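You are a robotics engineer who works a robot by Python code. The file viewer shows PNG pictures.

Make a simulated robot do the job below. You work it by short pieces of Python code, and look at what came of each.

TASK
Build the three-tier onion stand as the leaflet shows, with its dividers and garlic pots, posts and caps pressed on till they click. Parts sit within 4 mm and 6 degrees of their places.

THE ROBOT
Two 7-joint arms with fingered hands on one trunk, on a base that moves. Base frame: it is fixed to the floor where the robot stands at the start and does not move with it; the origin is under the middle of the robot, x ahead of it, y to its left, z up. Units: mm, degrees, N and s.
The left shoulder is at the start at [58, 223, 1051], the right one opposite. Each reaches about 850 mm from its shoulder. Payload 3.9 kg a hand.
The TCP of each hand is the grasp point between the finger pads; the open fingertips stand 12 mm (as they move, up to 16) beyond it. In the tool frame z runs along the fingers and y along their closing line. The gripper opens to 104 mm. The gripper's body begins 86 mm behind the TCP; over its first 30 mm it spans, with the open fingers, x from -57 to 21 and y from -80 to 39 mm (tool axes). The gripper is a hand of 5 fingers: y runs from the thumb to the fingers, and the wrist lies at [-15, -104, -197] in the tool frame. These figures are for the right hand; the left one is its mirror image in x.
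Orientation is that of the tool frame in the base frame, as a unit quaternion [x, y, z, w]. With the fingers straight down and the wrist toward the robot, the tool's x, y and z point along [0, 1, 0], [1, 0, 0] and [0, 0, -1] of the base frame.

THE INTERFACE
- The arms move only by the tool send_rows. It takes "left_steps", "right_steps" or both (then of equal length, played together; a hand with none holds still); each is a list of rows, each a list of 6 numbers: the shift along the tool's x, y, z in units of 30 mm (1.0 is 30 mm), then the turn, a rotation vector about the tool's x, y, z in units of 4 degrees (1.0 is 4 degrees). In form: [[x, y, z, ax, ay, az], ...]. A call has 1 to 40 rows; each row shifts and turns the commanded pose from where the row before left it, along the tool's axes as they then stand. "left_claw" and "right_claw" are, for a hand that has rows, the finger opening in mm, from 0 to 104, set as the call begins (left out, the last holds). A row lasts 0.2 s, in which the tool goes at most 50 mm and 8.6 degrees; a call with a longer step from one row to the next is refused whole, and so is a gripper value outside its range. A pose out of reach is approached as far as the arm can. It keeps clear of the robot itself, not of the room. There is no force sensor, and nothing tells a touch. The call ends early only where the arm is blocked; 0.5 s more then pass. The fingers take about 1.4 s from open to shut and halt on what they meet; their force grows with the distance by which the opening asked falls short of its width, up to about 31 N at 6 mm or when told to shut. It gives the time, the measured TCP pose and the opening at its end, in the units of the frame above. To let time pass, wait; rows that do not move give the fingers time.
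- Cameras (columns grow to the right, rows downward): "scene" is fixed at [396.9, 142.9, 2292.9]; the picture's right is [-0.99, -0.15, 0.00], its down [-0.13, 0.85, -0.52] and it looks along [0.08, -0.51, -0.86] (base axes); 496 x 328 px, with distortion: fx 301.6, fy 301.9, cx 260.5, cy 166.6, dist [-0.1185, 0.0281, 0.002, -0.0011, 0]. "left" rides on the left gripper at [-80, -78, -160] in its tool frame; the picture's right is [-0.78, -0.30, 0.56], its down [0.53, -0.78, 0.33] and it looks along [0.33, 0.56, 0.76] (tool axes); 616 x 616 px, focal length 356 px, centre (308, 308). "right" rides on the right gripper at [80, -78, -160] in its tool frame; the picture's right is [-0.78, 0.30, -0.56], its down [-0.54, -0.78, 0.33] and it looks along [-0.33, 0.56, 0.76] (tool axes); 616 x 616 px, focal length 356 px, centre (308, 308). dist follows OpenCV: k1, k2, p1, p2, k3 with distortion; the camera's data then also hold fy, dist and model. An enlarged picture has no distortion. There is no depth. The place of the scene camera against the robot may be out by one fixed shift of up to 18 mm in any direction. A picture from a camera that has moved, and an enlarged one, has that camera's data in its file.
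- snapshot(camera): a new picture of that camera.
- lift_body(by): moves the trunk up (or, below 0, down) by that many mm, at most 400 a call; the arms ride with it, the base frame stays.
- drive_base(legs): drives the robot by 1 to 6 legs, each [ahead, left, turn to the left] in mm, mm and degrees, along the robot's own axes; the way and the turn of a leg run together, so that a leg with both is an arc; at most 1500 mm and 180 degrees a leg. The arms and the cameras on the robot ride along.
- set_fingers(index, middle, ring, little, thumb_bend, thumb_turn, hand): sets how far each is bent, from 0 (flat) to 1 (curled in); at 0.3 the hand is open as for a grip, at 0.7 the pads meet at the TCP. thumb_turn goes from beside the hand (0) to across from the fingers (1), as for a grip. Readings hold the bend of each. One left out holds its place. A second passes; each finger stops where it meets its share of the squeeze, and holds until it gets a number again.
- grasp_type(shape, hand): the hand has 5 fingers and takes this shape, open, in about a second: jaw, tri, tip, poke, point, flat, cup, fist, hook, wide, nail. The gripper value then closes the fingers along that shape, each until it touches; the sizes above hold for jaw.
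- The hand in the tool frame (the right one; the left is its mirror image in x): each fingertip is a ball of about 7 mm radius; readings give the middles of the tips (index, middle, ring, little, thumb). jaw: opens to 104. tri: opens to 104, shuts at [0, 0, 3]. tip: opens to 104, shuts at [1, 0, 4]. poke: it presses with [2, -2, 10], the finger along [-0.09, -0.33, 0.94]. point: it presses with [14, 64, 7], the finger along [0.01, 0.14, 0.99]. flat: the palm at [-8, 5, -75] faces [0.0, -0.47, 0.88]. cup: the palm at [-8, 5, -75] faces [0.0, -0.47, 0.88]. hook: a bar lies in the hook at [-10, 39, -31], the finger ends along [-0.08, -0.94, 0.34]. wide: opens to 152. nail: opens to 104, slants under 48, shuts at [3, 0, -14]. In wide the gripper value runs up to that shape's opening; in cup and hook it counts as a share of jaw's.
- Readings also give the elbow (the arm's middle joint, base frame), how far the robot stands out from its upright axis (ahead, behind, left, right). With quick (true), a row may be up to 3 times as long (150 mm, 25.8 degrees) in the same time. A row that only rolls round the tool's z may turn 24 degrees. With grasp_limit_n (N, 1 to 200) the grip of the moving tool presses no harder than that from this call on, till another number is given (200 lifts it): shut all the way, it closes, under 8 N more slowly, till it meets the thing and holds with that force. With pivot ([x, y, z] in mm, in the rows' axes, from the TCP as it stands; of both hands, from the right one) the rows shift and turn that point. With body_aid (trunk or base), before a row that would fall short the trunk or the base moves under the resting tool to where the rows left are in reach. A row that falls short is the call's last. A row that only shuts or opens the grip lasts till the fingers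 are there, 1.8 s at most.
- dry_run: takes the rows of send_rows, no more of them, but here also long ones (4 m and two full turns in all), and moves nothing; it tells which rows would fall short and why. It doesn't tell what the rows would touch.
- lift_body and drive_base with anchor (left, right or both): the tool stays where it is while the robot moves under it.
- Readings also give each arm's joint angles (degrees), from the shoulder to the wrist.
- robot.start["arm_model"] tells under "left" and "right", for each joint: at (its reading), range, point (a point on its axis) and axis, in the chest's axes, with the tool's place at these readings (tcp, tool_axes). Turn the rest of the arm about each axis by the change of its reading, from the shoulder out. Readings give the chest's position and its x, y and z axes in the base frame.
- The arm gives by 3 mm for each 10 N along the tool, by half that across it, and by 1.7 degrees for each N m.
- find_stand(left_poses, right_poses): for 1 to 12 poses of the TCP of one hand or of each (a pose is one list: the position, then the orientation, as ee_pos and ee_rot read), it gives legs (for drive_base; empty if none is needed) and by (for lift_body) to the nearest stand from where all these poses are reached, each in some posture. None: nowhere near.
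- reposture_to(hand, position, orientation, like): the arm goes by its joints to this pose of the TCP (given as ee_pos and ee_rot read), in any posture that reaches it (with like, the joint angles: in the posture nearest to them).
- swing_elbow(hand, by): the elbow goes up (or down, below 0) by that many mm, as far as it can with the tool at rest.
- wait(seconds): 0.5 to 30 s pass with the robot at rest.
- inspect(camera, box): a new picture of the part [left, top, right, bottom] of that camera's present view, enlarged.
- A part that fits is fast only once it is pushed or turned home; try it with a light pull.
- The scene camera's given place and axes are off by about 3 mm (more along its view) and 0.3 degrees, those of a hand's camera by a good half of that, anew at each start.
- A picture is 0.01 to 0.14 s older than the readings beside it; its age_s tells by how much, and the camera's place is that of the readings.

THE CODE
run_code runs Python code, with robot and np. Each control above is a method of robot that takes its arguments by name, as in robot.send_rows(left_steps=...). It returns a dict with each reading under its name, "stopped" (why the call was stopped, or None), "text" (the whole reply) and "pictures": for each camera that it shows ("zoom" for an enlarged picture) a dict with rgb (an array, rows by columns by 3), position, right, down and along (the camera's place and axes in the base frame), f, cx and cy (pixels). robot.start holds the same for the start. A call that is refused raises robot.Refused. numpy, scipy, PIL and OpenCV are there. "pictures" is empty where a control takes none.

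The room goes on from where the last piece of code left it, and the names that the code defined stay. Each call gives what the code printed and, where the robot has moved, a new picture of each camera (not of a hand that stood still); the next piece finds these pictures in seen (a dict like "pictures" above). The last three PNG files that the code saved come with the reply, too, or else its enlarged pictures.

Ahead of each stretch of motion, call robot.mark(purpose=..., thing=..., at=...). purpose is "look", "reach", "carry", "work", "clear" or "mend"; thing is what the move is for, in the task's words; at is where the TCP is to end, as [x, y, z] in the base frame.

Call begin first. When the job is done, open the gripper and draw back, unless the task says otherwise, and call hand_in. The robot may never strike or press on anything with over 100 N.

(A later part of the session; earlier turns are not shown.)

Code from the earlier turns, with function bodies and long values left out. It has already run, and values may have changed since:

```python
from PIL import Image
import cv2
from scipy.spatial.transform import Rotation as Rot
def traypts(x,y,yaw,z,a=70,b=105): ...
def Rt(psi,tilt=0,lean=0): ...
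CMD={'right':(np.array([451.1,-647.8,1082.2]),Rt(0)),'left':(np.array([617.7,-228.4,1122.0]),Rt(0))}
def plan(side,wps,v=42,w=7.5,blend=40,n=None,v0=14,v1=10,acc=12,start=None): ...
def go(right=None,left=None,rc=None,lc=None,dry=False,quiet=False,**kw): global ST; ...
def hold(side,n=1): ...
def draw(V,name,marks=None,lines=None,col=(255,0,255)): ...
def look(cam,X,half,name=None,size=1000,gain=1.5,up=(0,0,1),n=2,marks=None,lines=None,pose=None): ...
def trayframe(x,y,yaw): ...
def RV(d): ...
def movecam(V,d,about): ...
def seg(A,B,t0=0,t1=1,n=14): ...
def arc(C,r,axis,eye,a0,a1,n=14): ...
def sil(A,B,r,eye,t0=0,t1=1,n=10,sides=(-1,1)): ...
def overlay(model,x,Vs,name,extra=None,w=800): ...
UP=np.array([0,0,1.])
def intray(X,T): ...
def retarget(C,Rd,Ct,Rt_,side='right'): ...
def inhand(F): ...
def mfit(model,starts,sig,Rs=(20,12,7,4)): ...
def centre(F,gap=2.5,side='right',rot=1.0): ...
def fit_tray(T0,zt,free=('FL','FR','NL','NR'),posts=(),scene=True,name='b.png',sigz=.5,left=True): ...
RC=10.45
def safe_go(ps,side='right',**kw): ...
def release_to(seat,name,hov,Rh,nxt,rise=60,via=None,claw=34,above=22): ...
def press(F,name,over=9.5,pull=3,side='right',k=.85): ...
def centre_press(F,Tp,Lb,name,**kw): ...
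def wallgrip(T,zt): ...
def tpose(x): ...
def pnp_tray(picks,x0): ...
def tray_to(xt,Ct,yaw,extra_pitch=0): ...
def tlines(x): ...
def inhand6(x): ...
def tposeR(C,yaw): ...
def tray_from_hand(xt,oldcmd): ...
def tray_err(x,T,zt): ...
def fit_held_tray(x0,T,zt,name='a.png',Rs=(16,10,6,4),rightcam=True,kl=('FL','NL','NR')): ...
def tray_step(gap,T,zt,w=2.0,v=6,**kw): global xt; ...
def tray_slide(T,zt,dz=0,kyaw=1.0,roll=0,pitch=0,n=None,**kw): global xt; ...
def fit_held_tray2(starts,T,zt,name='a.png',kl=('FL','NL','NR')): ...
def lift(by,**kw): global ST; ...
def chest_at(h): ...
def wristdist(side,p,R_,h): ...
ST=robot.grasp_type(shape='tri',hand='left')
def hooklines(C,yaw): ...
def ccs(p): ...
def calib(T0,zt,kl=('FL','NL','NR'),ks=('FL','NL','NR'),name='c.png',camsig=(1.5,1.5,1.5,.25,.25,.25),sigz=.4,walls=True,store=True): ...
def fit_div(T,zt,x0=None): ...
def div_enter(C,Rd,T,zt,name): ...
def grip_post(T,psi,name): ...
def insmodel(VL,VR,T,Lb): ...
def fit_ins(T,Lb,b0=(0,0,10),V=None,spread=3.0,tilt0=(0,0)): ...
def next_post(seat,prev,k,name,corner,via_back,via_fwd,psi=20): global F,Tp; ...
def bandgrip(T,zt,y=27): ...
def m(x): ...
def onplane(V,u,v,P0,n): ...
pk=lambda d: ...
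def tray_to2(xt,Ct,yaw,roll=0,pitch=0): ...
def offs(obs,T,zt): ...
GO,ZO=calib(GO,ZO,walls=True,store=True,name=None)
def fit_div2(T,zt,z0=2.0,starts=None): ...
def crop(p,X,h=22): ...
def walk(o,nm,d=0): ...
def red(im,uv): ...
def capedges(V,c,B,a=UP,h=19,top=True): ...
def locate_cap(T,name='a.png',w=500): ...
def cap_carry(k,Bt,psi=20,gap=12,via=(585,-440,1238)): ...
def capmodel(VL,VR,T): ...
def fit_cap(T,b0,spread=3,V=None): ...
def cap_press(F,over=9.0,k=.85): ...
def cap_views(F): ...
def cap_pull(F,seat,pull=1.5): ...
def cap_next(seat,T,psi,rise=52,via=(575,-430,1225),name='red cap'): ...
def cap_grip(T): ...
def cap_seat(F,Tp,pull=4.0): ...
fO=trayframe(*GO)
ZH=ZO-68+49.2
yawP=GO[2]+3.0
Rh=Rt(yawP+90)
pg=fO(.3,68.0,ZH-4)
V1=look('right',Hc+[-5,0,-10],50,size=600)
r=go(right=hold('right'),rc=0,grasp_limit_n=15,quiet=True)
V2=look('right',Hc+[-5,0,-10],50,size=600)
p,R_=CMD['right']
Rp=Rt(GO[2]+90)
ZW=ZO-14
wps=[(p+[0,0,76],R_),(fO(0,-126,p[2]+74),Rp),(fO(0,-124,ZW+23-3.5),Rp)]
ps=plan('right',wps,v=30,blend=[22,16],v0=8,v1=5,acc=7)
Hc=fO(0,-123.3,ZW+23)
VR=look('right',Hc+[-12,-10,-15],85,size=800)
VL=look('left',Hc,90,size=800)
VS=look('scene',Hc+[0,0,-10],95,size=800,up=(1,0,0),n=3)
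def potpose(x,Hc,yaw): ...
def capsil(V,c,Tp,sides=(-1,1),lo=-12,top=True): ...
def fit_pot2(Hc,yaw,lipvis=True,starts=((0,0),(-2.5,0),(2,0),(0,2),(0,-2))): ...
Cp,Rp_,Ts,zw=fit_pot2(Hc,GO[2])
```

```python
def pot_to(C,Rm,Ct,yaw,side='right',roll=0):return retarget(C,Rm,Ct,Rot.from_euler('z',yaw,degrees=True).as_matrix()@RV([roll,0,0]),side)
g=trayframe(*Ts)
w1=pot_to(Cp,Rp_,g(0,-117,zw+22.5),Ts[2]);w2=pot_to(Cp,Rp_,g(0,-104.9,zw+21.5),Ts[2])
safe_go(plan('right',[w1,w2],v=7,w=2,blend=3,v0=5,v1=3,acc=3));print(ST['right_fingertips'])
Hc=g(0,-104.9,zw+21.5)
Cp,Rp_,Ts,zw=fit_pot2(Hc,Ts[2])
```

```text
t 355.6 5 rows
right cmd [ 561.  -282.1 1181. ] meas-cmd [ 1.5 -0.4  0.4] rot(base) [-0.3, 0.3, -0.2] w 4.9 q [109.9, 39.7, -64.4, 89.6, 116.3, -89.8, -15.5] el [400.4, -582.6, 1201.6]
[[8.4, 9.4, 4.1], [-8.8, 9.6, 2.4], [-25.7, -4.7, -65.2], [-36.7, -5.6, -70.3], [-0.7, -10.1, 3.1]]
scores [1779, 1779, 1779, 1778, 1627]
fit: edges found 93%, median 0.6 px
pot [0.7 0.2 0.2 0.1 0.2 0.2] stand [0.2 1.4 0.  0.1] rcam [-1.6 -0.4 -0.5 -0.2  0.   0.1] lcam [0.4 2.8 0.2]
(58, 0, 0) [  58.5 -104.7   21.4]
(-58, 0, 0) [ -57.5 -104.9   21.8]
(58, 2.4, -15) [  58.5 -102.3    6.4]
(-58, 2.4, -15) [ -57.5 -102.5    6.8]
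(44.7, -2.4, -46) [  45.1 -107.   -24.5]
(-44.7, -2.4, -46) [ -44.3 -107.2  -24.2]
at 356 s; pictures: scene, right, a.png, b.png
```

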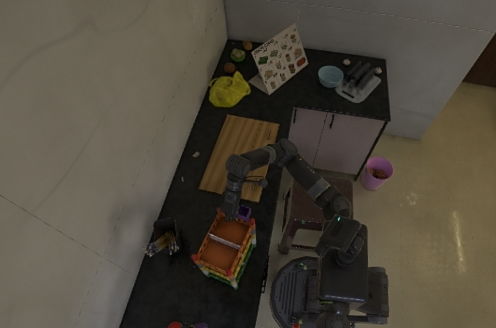

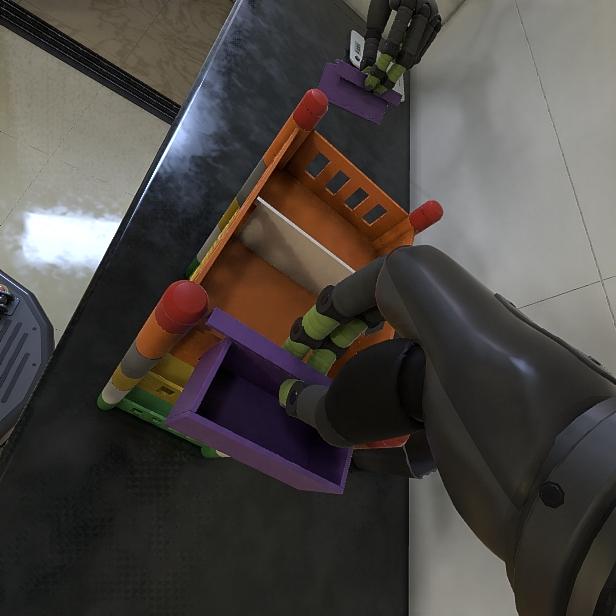

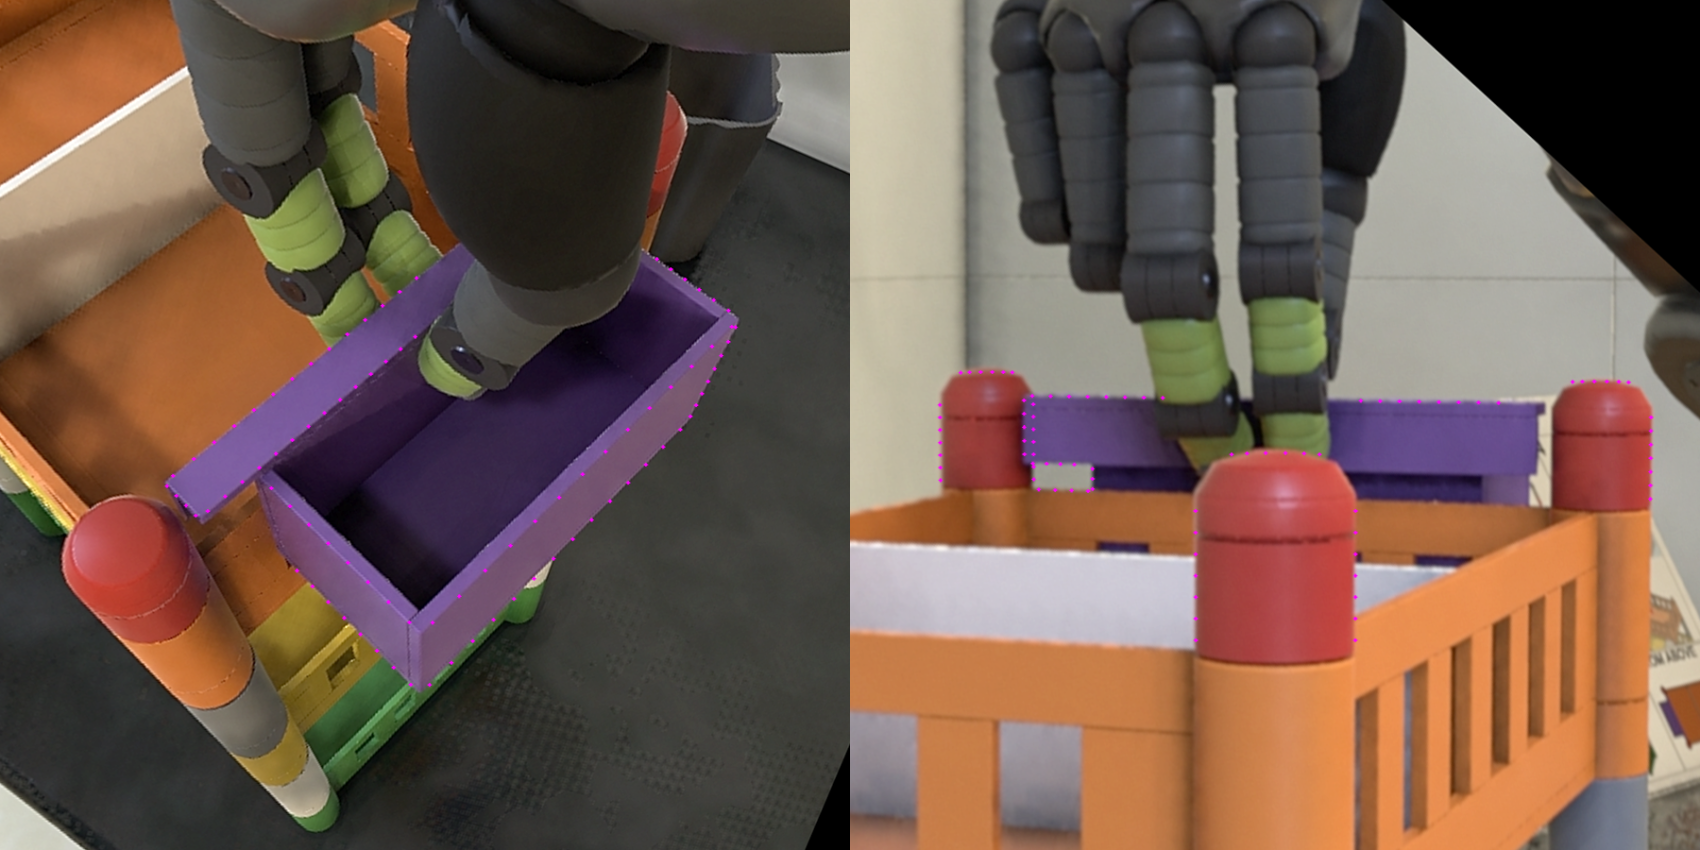

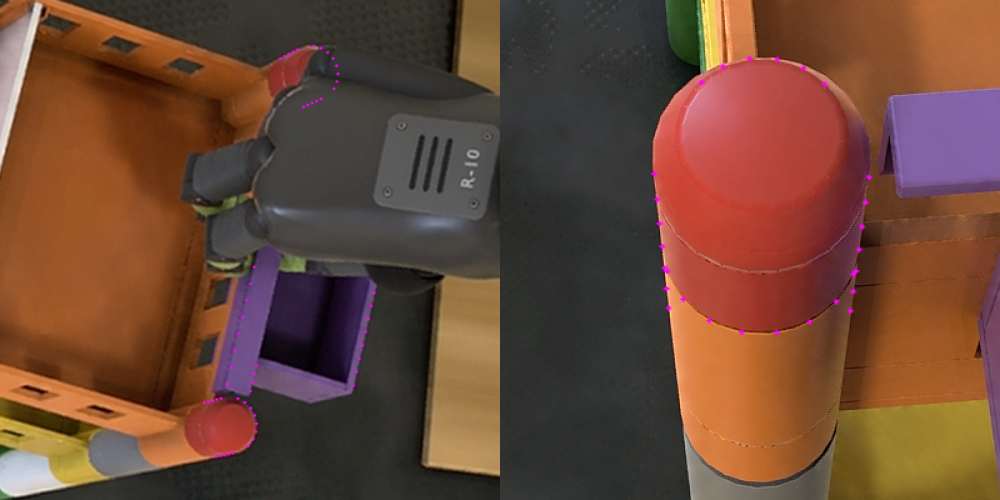

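```python
g=trayframe(*Ts)
w1=pot_to(Cp,Rp_,g(-.5,-104.5,zw+17),Ts[2]);w2=pot_to(Cp,Rp_,g(-.5,-104.6,zw+2.2),Ts[2])
safe_go(plan('right',[w1,w2],v=5,w=2,blend=1,v0=4,v1=3,acc=3));print(ST['right_fingertips'])
Hc=g(0,-104.8,zw+3)
Vs=[look('right',Hc+[-12,-10,-15],85,size=640),look('left',Hc+[0,10,-5],90,size=640),look('right',g(-56,-105,zw),20,size=640)]
Image.fromarray(np.concatenate([draw(V_,None,lines=hooklines(Hc,Ts[2])) for V_ in Vs],1)).save('a.png')
```

```text
t 356.9 5 rows
right cmd [ 560.1 -281.6 1161.5] meas-cmd [-1.2 -0.8  0.2] rot(base) [-0.05, 0.34, -0.07] w 4.9 q [107.7, 41.1, -64.5, 92.7, 115.3, -87.8, -15.2] el [405.3, -589.7, 1193.7]
[[8.4, 9.4, 4.1], [-8.8, 9.6, 2.4], [-25.7, -4.7, -65.2], [-36.7, -5.6, -70.3], [0.1, -9.9, 2.5]]
at 357 s; pictures: scene, right, a.png
```

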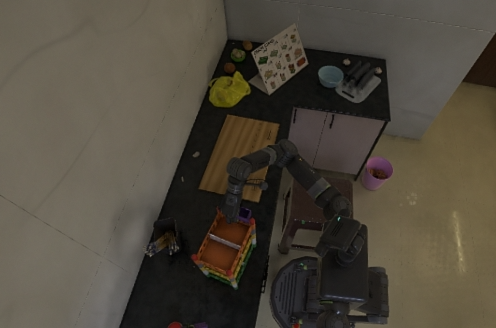

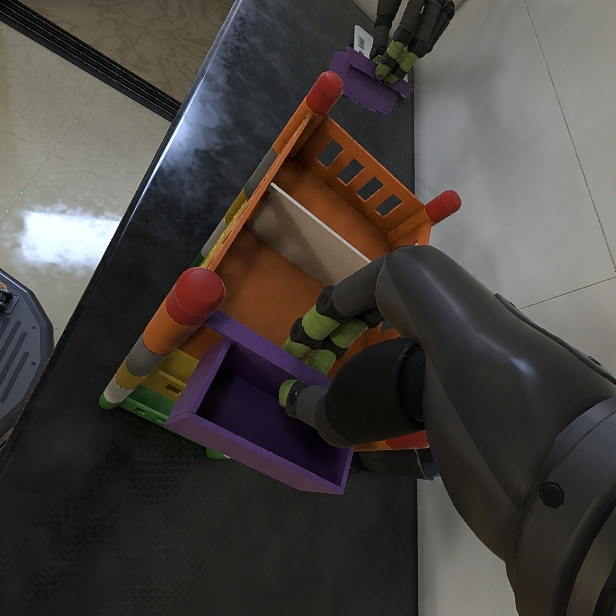

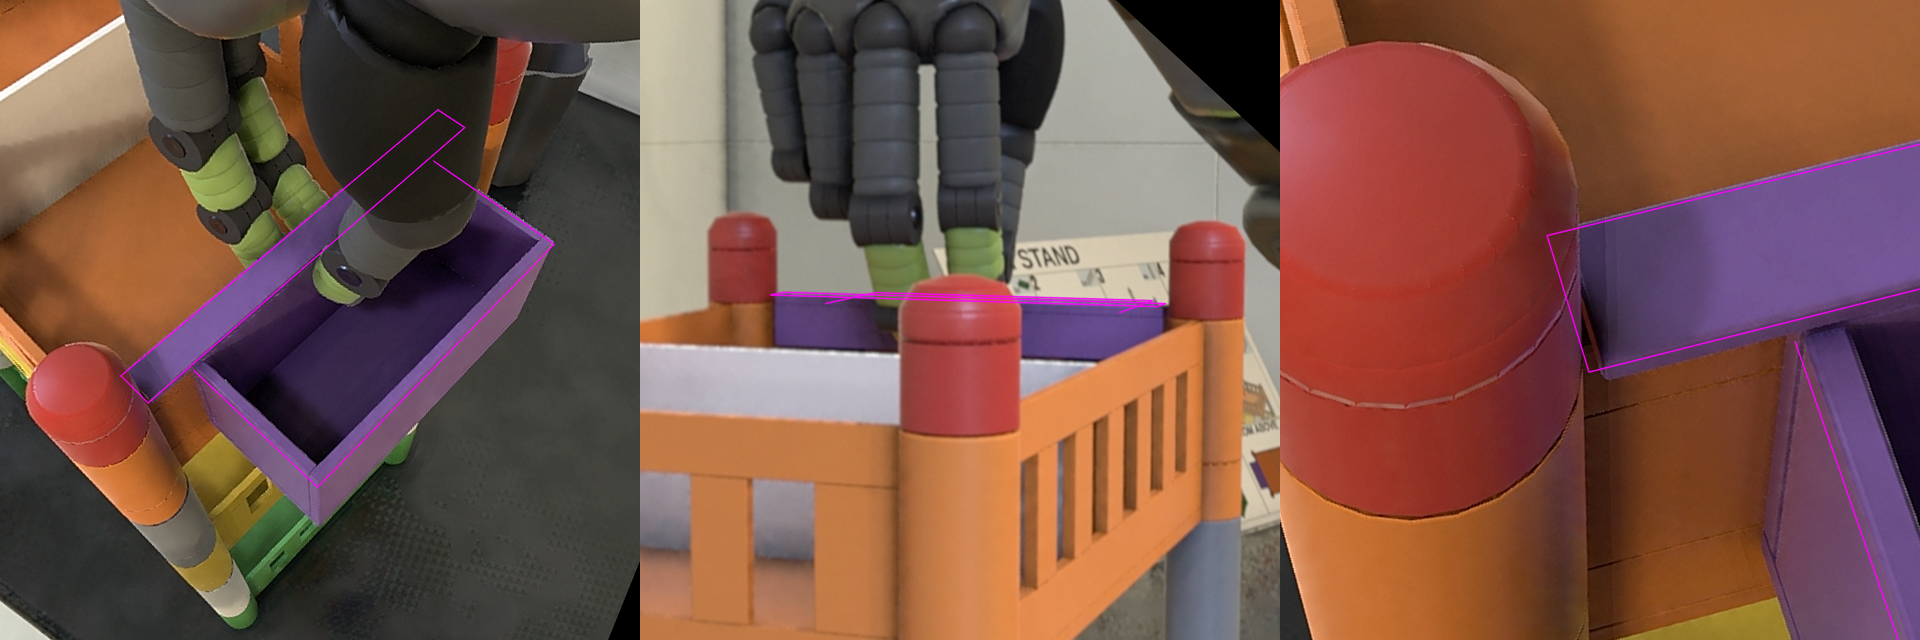

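```python
pL,RL=CMD['left'];RPL=np.diag([-1.,1,-1])
def potinhand(x):
    p,R_=CMD['left'];return p+R_@(np.array([0,0,-4.5])+x[:3]),R_@RPL@RV(x[3:6])
def potedges_own(f,sx):
    return [seg(f(-56*sx,4.8,0),f(5*sx,4.8,0)),seg(f(-56*sx,-4.8,0),f(-5*sx,-4.8,0)),seg(f(-58*sx,-4,0),f(-58*sx,4,0),n=4),seg(f(-42,-45.8,-3),f(42,-45.8,-3)),seg(f(-44.7*sx,-43,-3),f(-44.7*sx,-8,-3),n=8),seg(f(-42,-45.8,-46),f(42,-45.8,-46)),seg(f(-44.7*sx,-43,-46),f(-44.7*sx,-8,-46),n=8),seg(f(44.7*sx,-45.8,-6),f(44.7*sx,-45.8,-43),n=8),seg(f(44.7*sx,-43,-3),f(44.7*sx,-25,-3),n=6)]
C0,R0p=potinhand(np.zeros(6))
VL=look('left',C0+R0p@[12,-10,-15],85,size=900,up=tuple(R0p[:,2]))
def m(x):
    C,Rm=potinhand(x);f=lambda *v:C+Rm@np.array(v,float);return [(VL,VL,l) for l in potedges_own(f,-1)]
xL,cv_=mfit(m,[np.r_[dx,0,0,r_,0,0] for dx in(0,3,-3) for r_ in(0,4,-4)],[4,2,2,5,4,4],Rs=(26,16,9,5));print(xL.round(2))
overlay(m,xL,[VL],'a.png',w=800)
C1_,R1_=potinhand(xL);g=trayframe(*Ts)
wl=[pot_to(C1_,R1_,g(0,165,zw+27),Ts[2]+180,'left'),pot_to(C1_,R1_,g(0,125,zw+24),Ts[2]+180,'left')]
psl=plan('left',wl,v=30,w=6,blend=30,v0=8,v1=4,acc=6)
print([intray(q[0],Ts).round(0).tolist() for q in psl]);go(left=psl,dry=True)
```

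```text
scores [571, 555, 552, 547, 502, 498, 488, 487, 485]
fit: edges found 98%, median 0.5 px
[-2.9 -0.3  1.7 -0.3  0.1  1.5]
[[-22.0, 326.0, 1133.0], [-20.0, 316.0, 1136.0], [-18.0, 303.0, 1141.0], [-16.0, 286.0, 1147.0], [-13.0, 267.0, 1153.0], [-10.0, 247.0, 1160.0], [-7.0, 227.0, 1167.0], [-4.0, 208.0, 1173.0], [-1.0, 188.0, 1180.0], [1.0, 174.0, 1184.0], [3.0, 156.0, 1187.0], [3.0, 140.0, 1186.0], [3.0, 129.0, 1185.0], [3.0, 125.0, 1185.0]]
14 rows: every row is in reach
left fingertips at the last pose, as now bent (base frame): [[606.0, -67.0, 1182.0], [622.0, -70.0, 1182.0], [642.0, -62.0, 1252.0], [654.0, -63.0, 1256.0], [619.0, -50.0, 1183.0]]
at 357 s; pictures: scene, a.png
```

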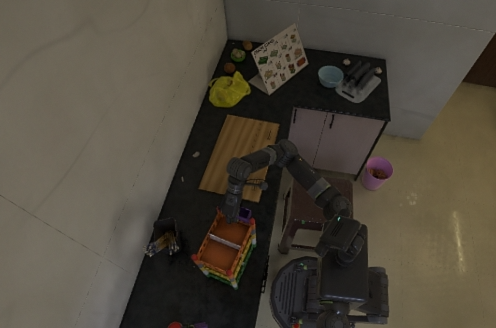

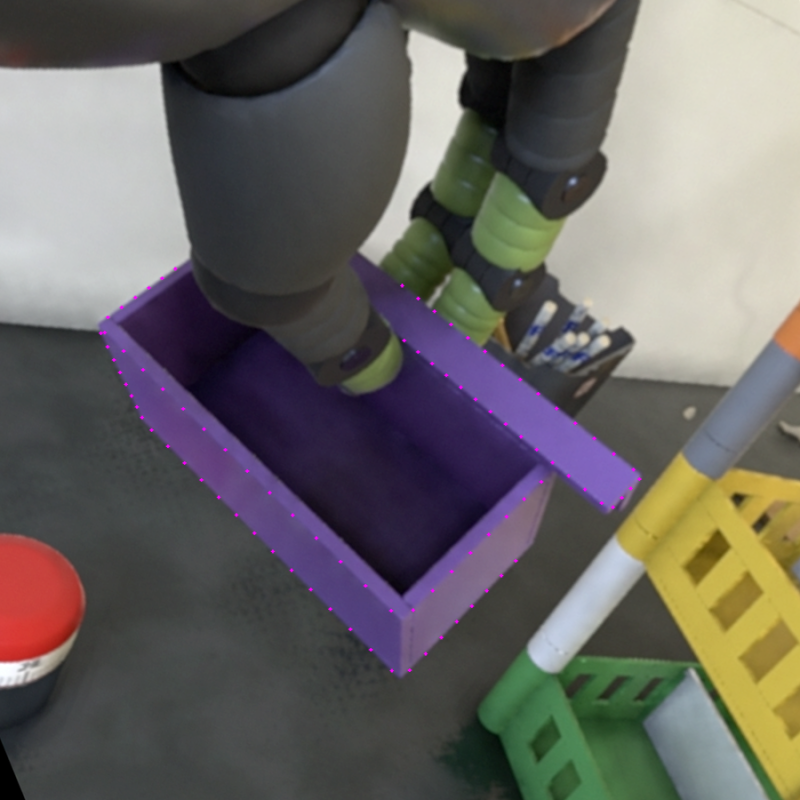

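```python
p,R_=CMD['right'];rest=np.array([505,-360,1262.])
robot.mark(purpose='clear',thing='garlic pot',at=rest.tolist())
go(right=hold('right'),rc=26,quiet=True)
safe_go(plan('right',[(p+[0,0,62],R_),(rest,Rt(GO[2]+85))],v=30,blend=28,v0=9,v1=8,acc=9))
V1=look('left',g(0,-110,zw),90,size=640);V2=look('scene',g(0,-60,zw),130,size=640,up=(1,0,0),n=3);V3=look('right',g(0,-120,zw),80,size=640)
Image.fromarray(np.concatenate([draw(V_,None) for V_ in (V1,V2,V3)],1)).save('b.png')
robot.mark(purpose='carry',thing='garlic pot',at=g(3,105,zw-1).round(1).tolist())
safe_go(psl,'left');print(ST['left_fingertips'])
Hc=g(0,125,zw+24);yawL=Ts[2]+180
VL=look('left',Hc+[-10,14,-15],85,size=800);VR=look('right',Hc,90,size=800);VS=look('scene',Hc+[0,0,-10],95,size=800,up=(1,0,0),n=3)
Image.fromarray(np.concatenate([cv2.resize(draw(V_,None,lines=hooklines(Hc,yawL)),(660,660),interpolation=cv2.INTER_AREA) for V_ in(VL,VR,VS)],1)).save('a.png')
```

```text
t 360.8 8 rows
right cmd [ 505. -360. 1262.] meas-cmd [0.2 1.3 0.2] rot(base) [-0.32, 0.17, -0.25] w 25.6 q [118.8, 47.6, -58.8, 89.0, 121.9, -101.4, -9.9] el [359.1, -618.7, 1232.7]
t 364.6 14 rows
left cmd [ 617.2  -60.2 1184.9] meas-cmd [-2.2  2.1 -0.6] rot(base) [-0.0, 0.13, -0.04] w 4.5 q [118.2, 26.6, -83.6, 59.6, 135.5, -97.9, -58.4] el [427.8, 184.3, 1254.0]
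[[-8.9, 9.6, 3.1], [7.7, 8.9, 3.7], [25.1, -4.0, -66.2], [37.4, -6.2, -69.8], [-0.5, -9.5, 3.1]]
at 365 s; pictures: scene, right, left, b.png, a.png
```

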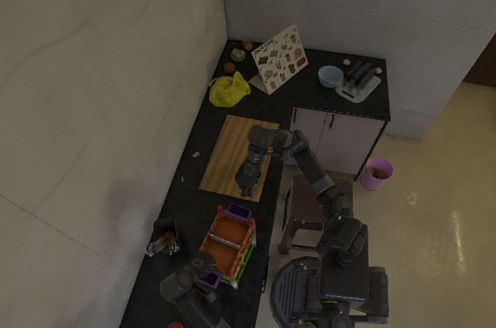

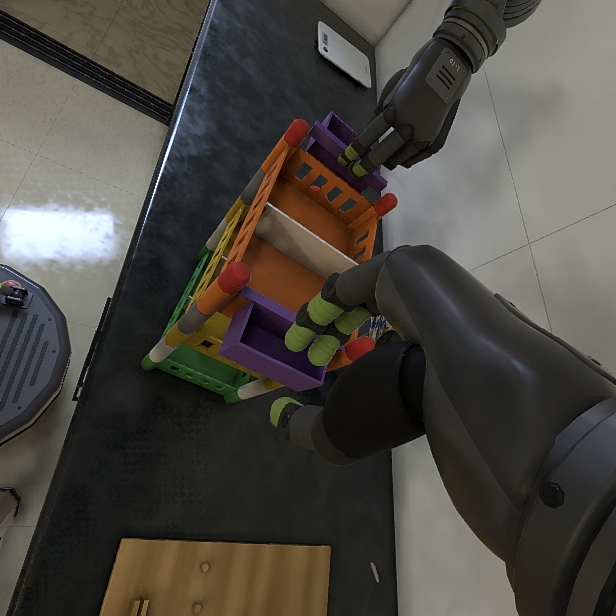

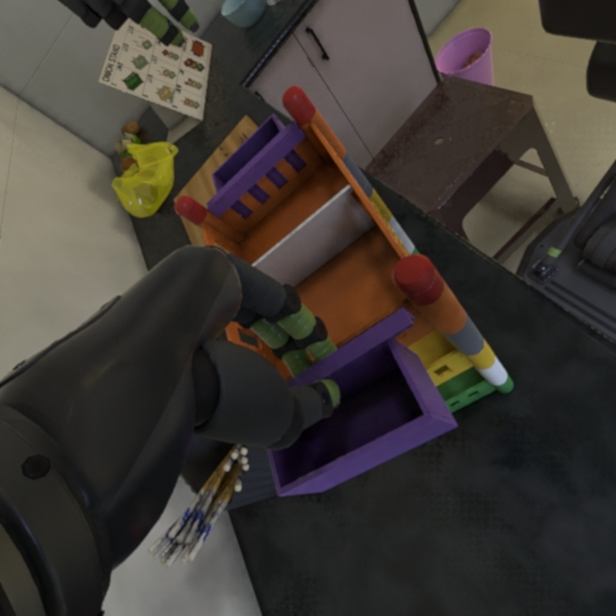

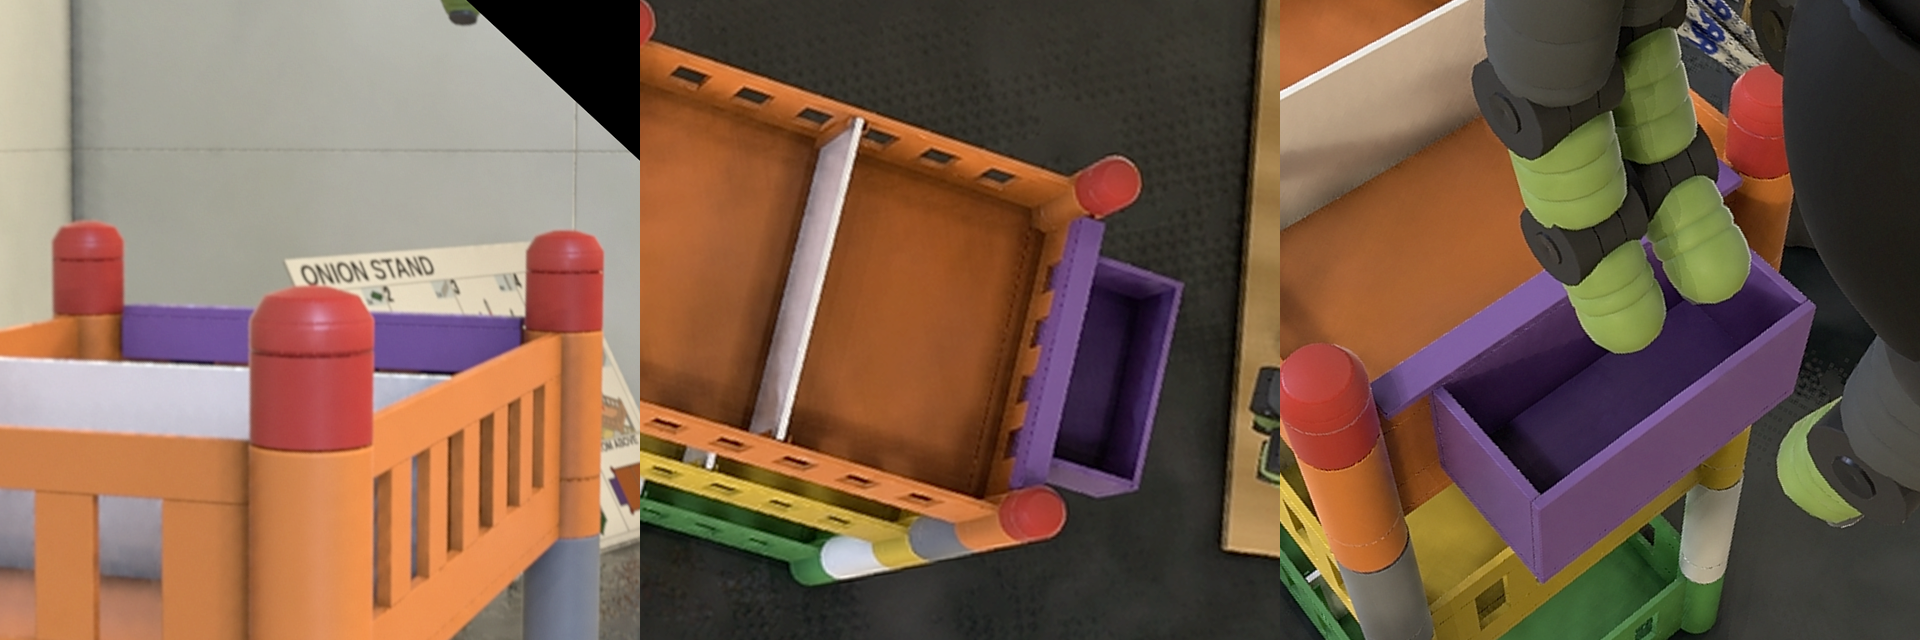

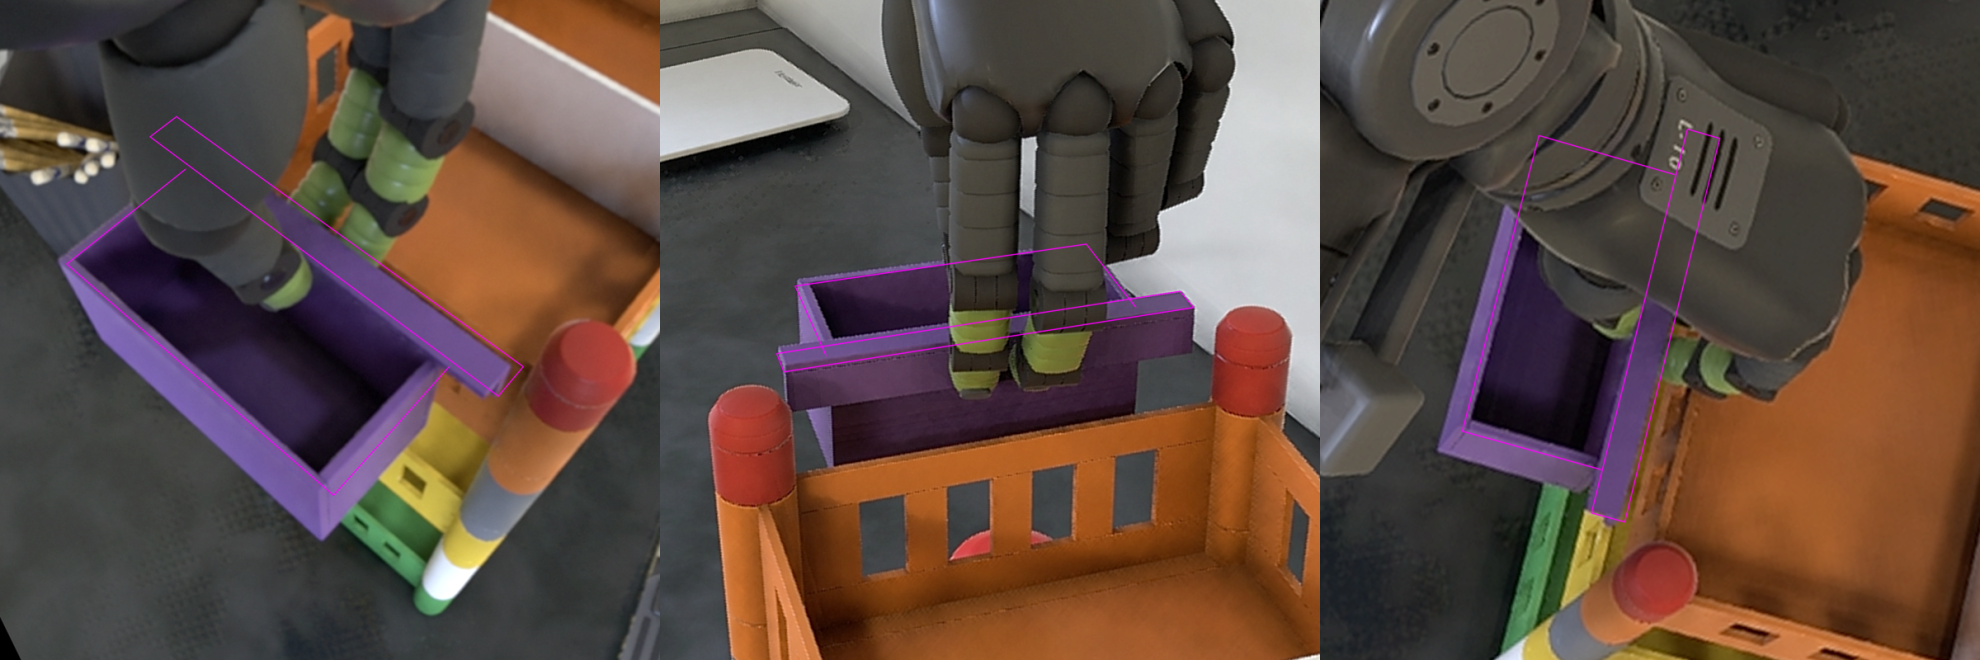

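```python
def fit_pot1(Hc,yaw,lipvis=True,starts=((0,0),(-2.5,0),(2,0),(0,2),(0,-2))):
    T0=Ts;pts=traypts(*T0,zw+14)
    VL=look('left',Hc+[-10,14,-15],85,size=900);VR=look('right',Hc+[0,-10,-8],90,size=900);VS=look('scene',Hc+[-10,5,-10],95,size=700,up=(1,0,0),n=3);VS['sig']=1.8
    VL2=look('left',pts['NL']-[0,0,10],26,size=400);VS2=look('scene',pts['NR'],30,size=300,up=(1,0,0),n=3);VS2['sig']=1.8
    def m(x):
        C,Rm=potpose(x[:6],Hc,yaw);f=lambda *v:C+Rm@np.array(v,float)
        T=[T0[0]+x[6],T0[1]+x[7],T0[2]+x[8]];z=zw+14+x[9];pp=traypts(*T,z);g=trayframe(*T)
        cl=movecam(VL,x[10:16],Hc);cl2=movecam(VL2,x[10:16],Hc);cr=movecam(VR,np.r_[x[16:19],0,0,x[19]],Hc)
        E=[(VL,cl,l) for l in potedges_own(f,-1)]
        E+=capsil(VL2,cl2,pp['NL'],lo=-30)+[(VL2,cl2,arc(pp['NL']-14*UP,RC,UP,cl2['position'],-70,70,8))]
        E+=[(VR,cr,l) for l in(seg(f(56,4.8,0),f(18,4.8,0),n=8),seg(f(-28,4.8,0),f(-56,4.8,0),n=8),seg(f(-47,-4.8,0),f(-56,-4.8,0),n=3),seg(f(42,-45.8,-3),f(8,-45.8,-3),n=8),seg(f(44.7,-43,-3),f(44.7,-10,-3),n=6))]
        if lipvis:E+=[(VR,cr,l) for l in(seg(f(-58,4.8,-1),f(-58,4.8,-13),n=5),seg(f(58,4.8,-1),f(58,4.8,-6),n=3),seg(f(-56,4.8,-15),f(-46,4.8,-15),n=4))]
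        E+=capsil(VR,cr,pp['FL'])+capsil(VR,cr,pp['NL'])+[(VR,cr,seg(g(-55,106.5,z-14),g(55,106.5,z-14),n=14))]
        E+=[(VS,VS,l) for l in(seg(f(56,-4.8,0),f(46,-4.8,0),n=4),seg(f(56,4.8,0),f(10,4.8,0),n=8),seg(f(42,-45.8,-46),f(-15,-45.8,-46),n=8))]
        for k,V in(('NL',VS),('NR',VS2)):E+=[(V,V,l) for l in sil(pp[k]-13*UP,pp[k]+5*UP,RC,V['position'],n=5)+[arc(pp[k]+8*UP,RC,UP,V['position'],120,240,8)]]
        return E
    S=[np.r_[dx,dy,0,0,0,0,0,0,0,0,cx,cy,np.zeros(8)] for dx,dy in starts for cx,cy in((0,0),(-2.5,0))]
    x,cv_=mfit(m,S,[4,4,2,3,2,2,1.5,1.5,.4,.5,2.5,2.5,2,.3,.3,.3,2,2,2,.2],Rs=(22,13,7,4))
    print('pot',x[:6].round(2),'stand',x[6:10].round(2),'lcam',x[10:16].round(2),'rcam',x[16:].round(2))
    C,Rm=potpose(x[:6],Hc,yaw);T=np.array([T0[0]+x[6],T0[1]+x[7],T0[2]+x[8]])
    for v in((58,0,0),(-58,0,0),(58,2.4,-15),(-58,2.4,-15),(44.7,-2.4,-46),(-44.7,-2.4,-46)):print(v,intray(C+Rm@v,T)-[0,0,zw+x[9]])
    overlay(m,x,[VL,VR],'a.png',w=850);overlay(m,x,[VS,VL2,VS2],'b.png',w=450)
    return C,Rm,T,zw+x[9]
Cq,Rq,Ts,zw=fit_pot1(Hc,yawL)
```

```text
scores [1958, 1957, 1957, 1956, 1955, 1953, 1948, 1947, 1931, 1831]
fit: edges found 98%, median 0.5 px
pot [ 0.7  0.5  1.1 -0.7 -0.5 -0.8] stand [-0.2  0.6 -0.1  0.7] lcam [-1.8 -0.3  0.9  0.4  0.1 -0.1] rcam [-0.7 -0.9  1.1  0. ]
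(58, 0, 0) [-57.3 125.8  25. ]
(-58, 0, 0) [ 58.7 124.4  23.9]
(58, 2.4, -15) [-57.5 123.5   9.9]
(-58, 2.4, -15) [ 58.5 122.2   8.9]
(44.7, -2.4, -46) [-44.4 128.5 -21.1]
(-44.7, -2.4, -46) [ 45.  127.5 -21.9]
at 365 s; pictures: a.png, b.png
```

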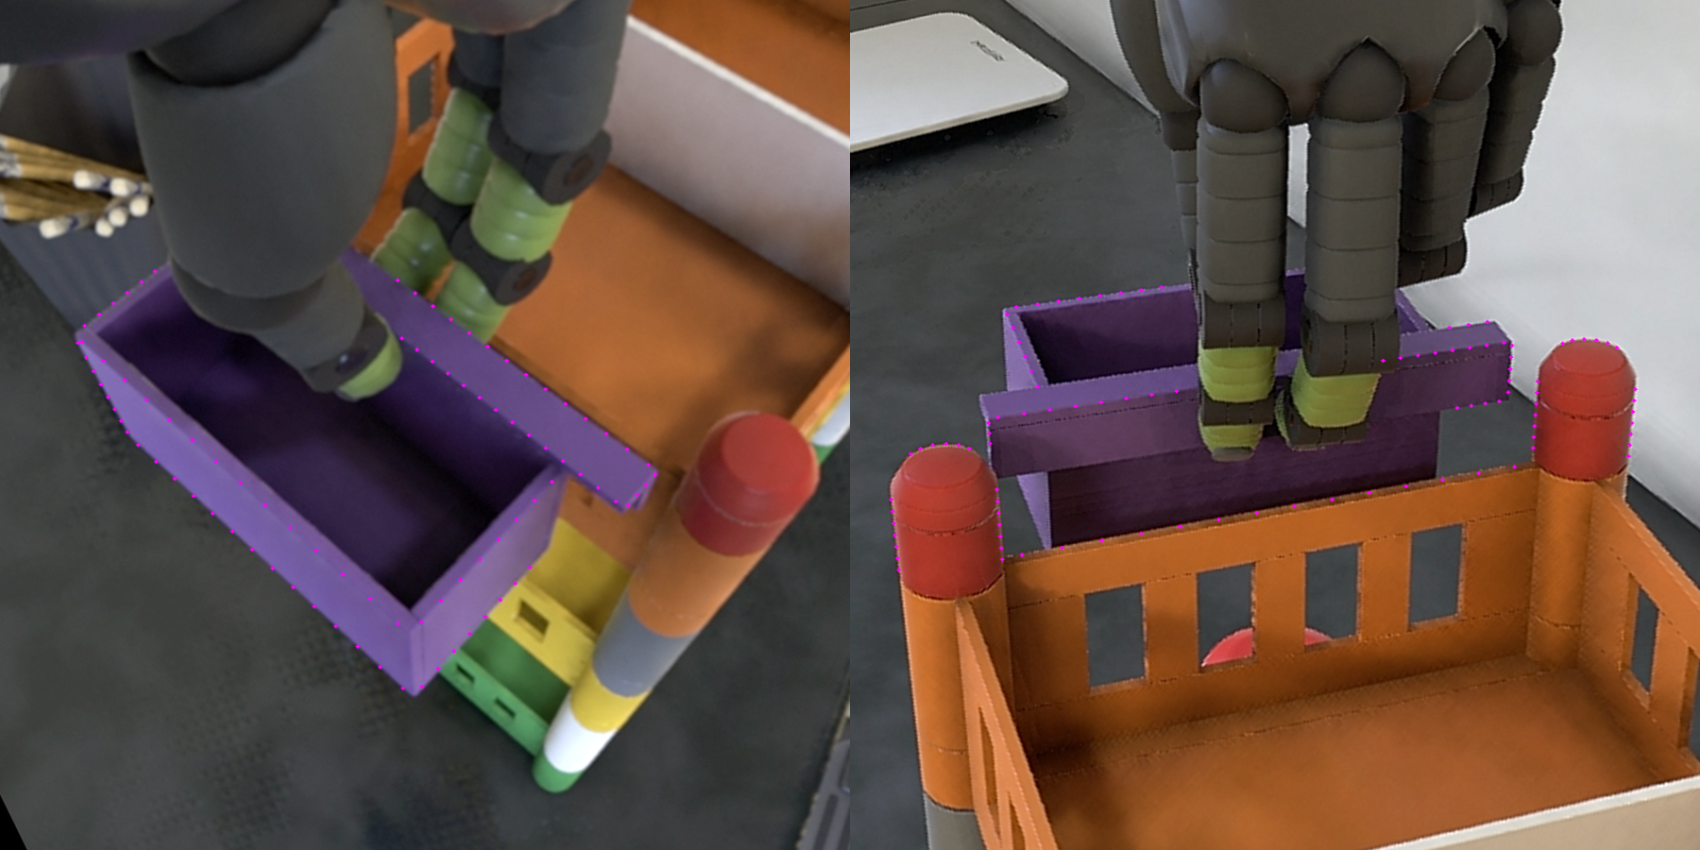

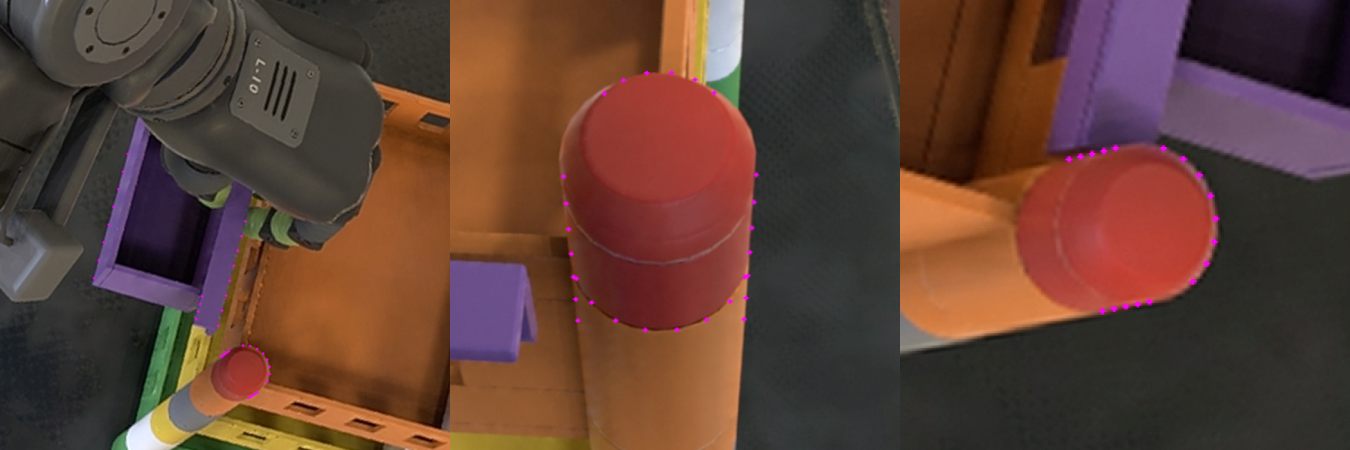

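```python
g=trayframe(*Ts);yawL=Ts[2]+180
w1=pot_to(Cq,Rq,g(-.2,117,zw+23),yawL,'left');w2=pot_to(Cq,Rq,g(-.2,105.2,zw+21.5),yawL,'left')
safe_go(plan('left',[w1,w2],v=7,w=2,blend=3,v0=5,v1=3,acc=3),'left');print(ST['left_fingertips'])
Hc=g(0,105,zw+21.5)
Cq,Rq,Ts,zw=fit_pot1(Hc,yawL)
```

```text
t 365.9 4 rows
left cmd [ 611.6  -79.3 1182. ] meas-cmd [-1.8  0.4  1.9] rot(base) [0.06, 0.43, -0.01] w 4.5 q [118.3, 26.2, -84.6, 62.5, 136.5, -94.3, -56.2] el [426.9, 186.6, 1253.5]
[[-8.9, 9.6, 3.1], [7.7, 8.9, 3.7], [25.1, -4.0, -66.2], [37.4, -6.2, -69.8], [-0.5, -9.5, 3.1]]
scores [1865, 1865, 1865, 1865, 1865, 1864, 1864, 1864, 1825, 1730]
fit: edges found 96%, median 0.5 px
pot [-0.5  0.2  0.8 -0.  -0.1 -0.2] stand [-0.   0.1  0.   0.4] lcam [-2.2 -0.4  1.5  0.4 -0.  -0.3] rcam [-0.9 -1.   1.6 -0. ]
(58, 0, 0) [-58.5 105.3  22. ]
(-58, 0, 0) [ 57.5 104.8  21.8]
(58, 2.4, -15) [-58.5 102.9   7. ]
(-58, 2.4, -15) [ 57.5 102.4   6.8]
(44.7, -2.4, -46) [-45.2 107.6 -24.1]
(-44.7, -2.4, -46) [ 44.2 107.3 -24.1]
at 366 s; pictures: scene, left, a.png, b.png
```

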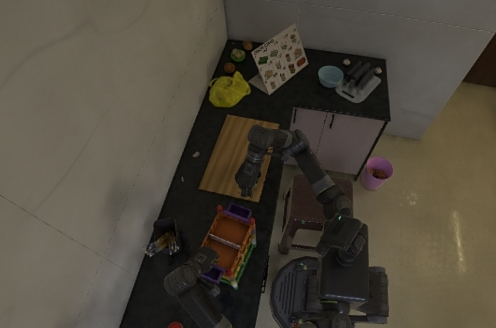

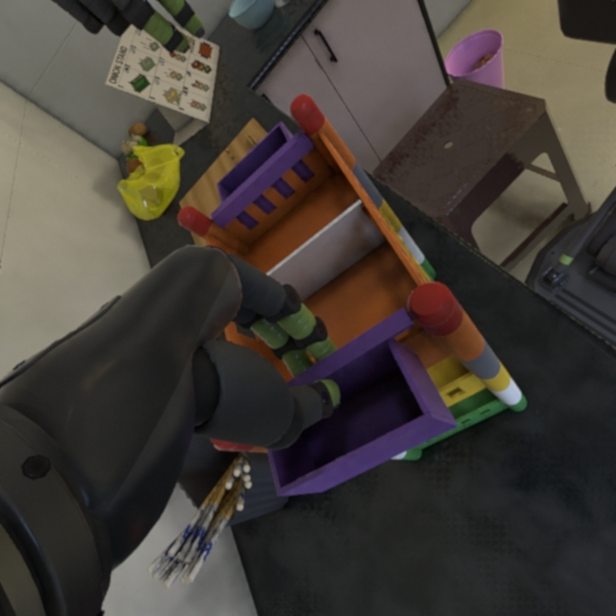

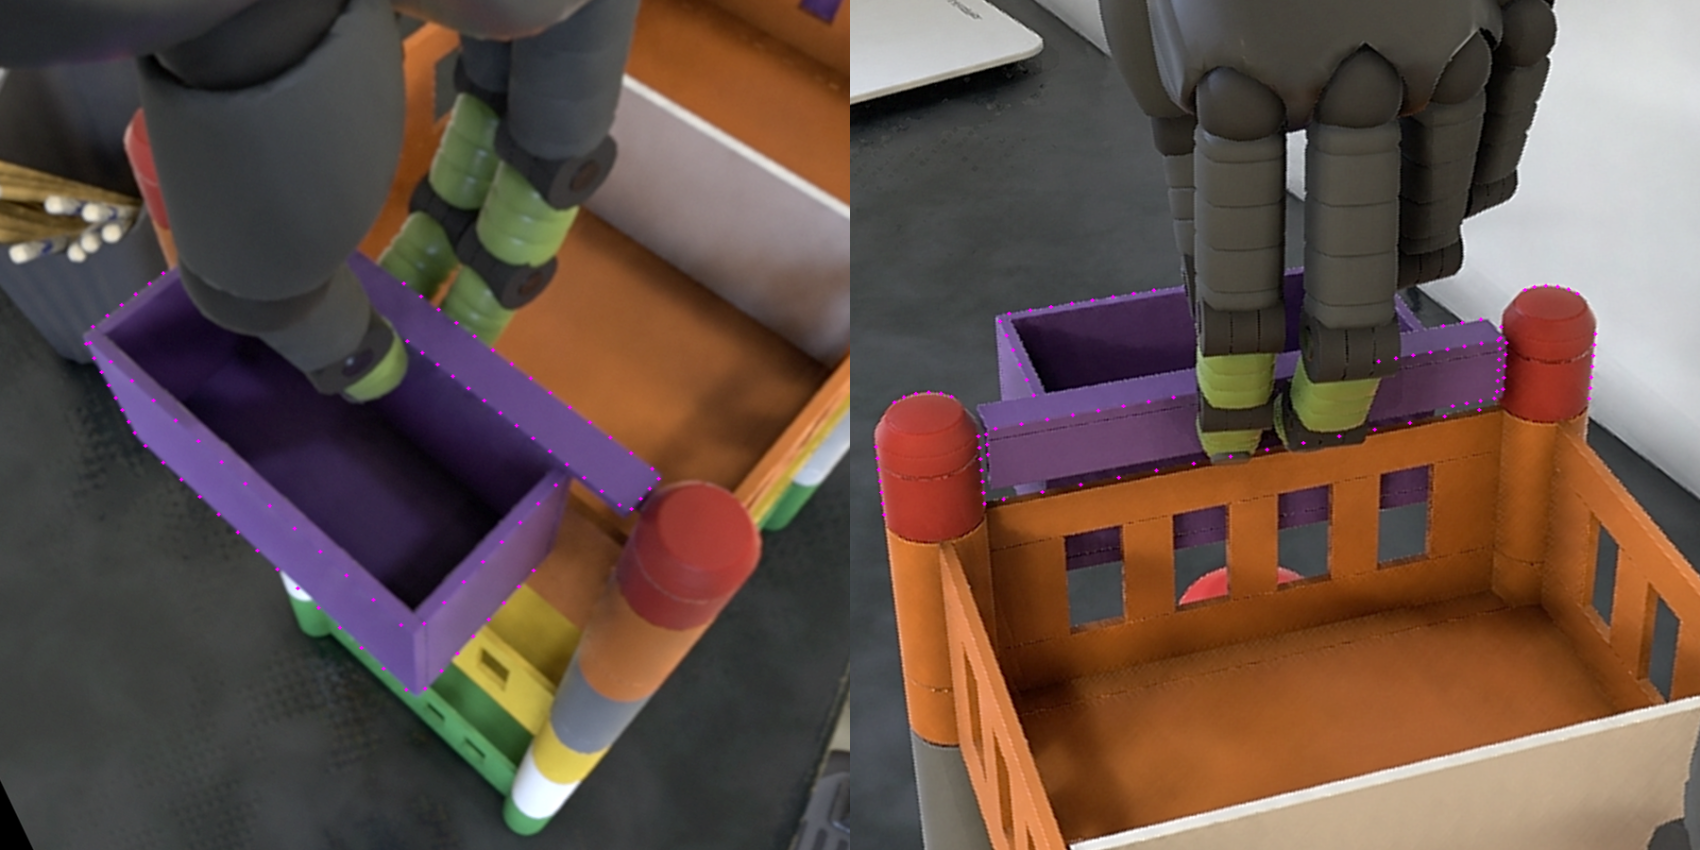

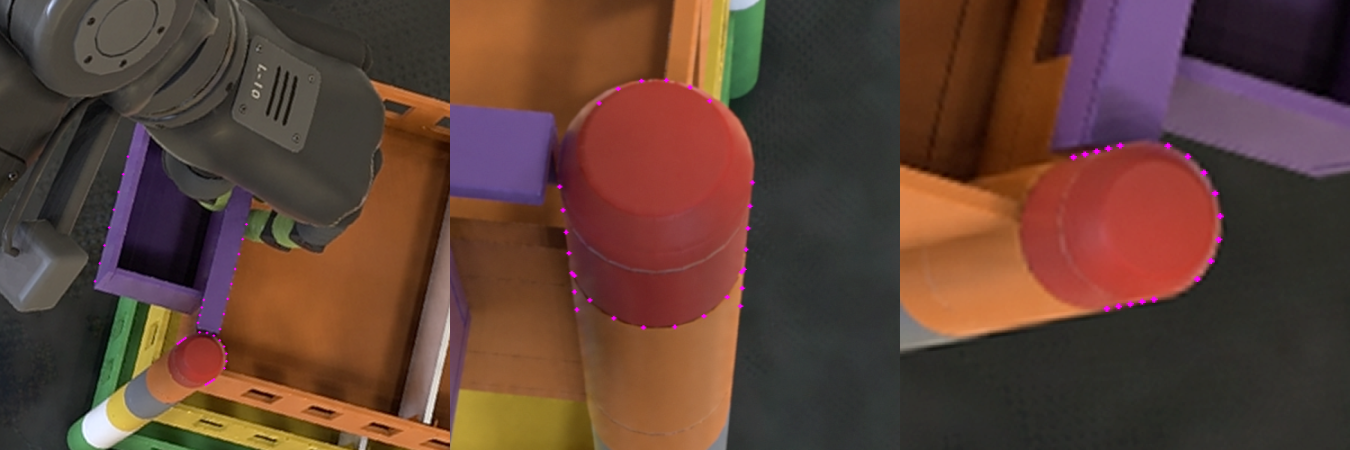

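```python
g=trayframe(*Ts);yawL=Ts[2]+180
w1=pot_to(Cq,Rq,g(0,104.6,zw+17),yawL,'left');w2=pot_to(Cq,Rq,g(0,104.6,zw+2.2),yawL,'left')
safe_go(plan('left',[w1,w2],v=5,w=2,blend=1,v0=4,v1=3,acc=3),'left');print(ST['left_fingertips'])
Hc=g(0,104.8,zw+3)
Vs=[look('left',Hc+[-10,14,-15],85,size=800),look('right',Hc+[0,-10,-8],90,size=800)]
Image.fromarray(np.concatenate([draw(V_,None,lines=hooklines(Hc,yawL)) for V_ in Vs],1)).save('a.png')
```

```text
t 367.1 5 rows
left cmd [ 612.   -79.9 1162.3] meas-cmd [-1.4  0.7  1.9] rot(base) [0.11, 0.48, -0.24] w 4.5 q [116.4, 27.4, -84.5, 65.3, 135.4, -92.3, -56.1] el [429.3, 192.1, 1243.8]
[[-8.9, 9.6, 3.1], [7.7, 8.9, 3.7], [25.1, -4.0, -66.2], [37.4, -6.2, -69.8], [-0.5, -9.5, 3.1]]
at 367 s; pictures: scene, left, a.png
```

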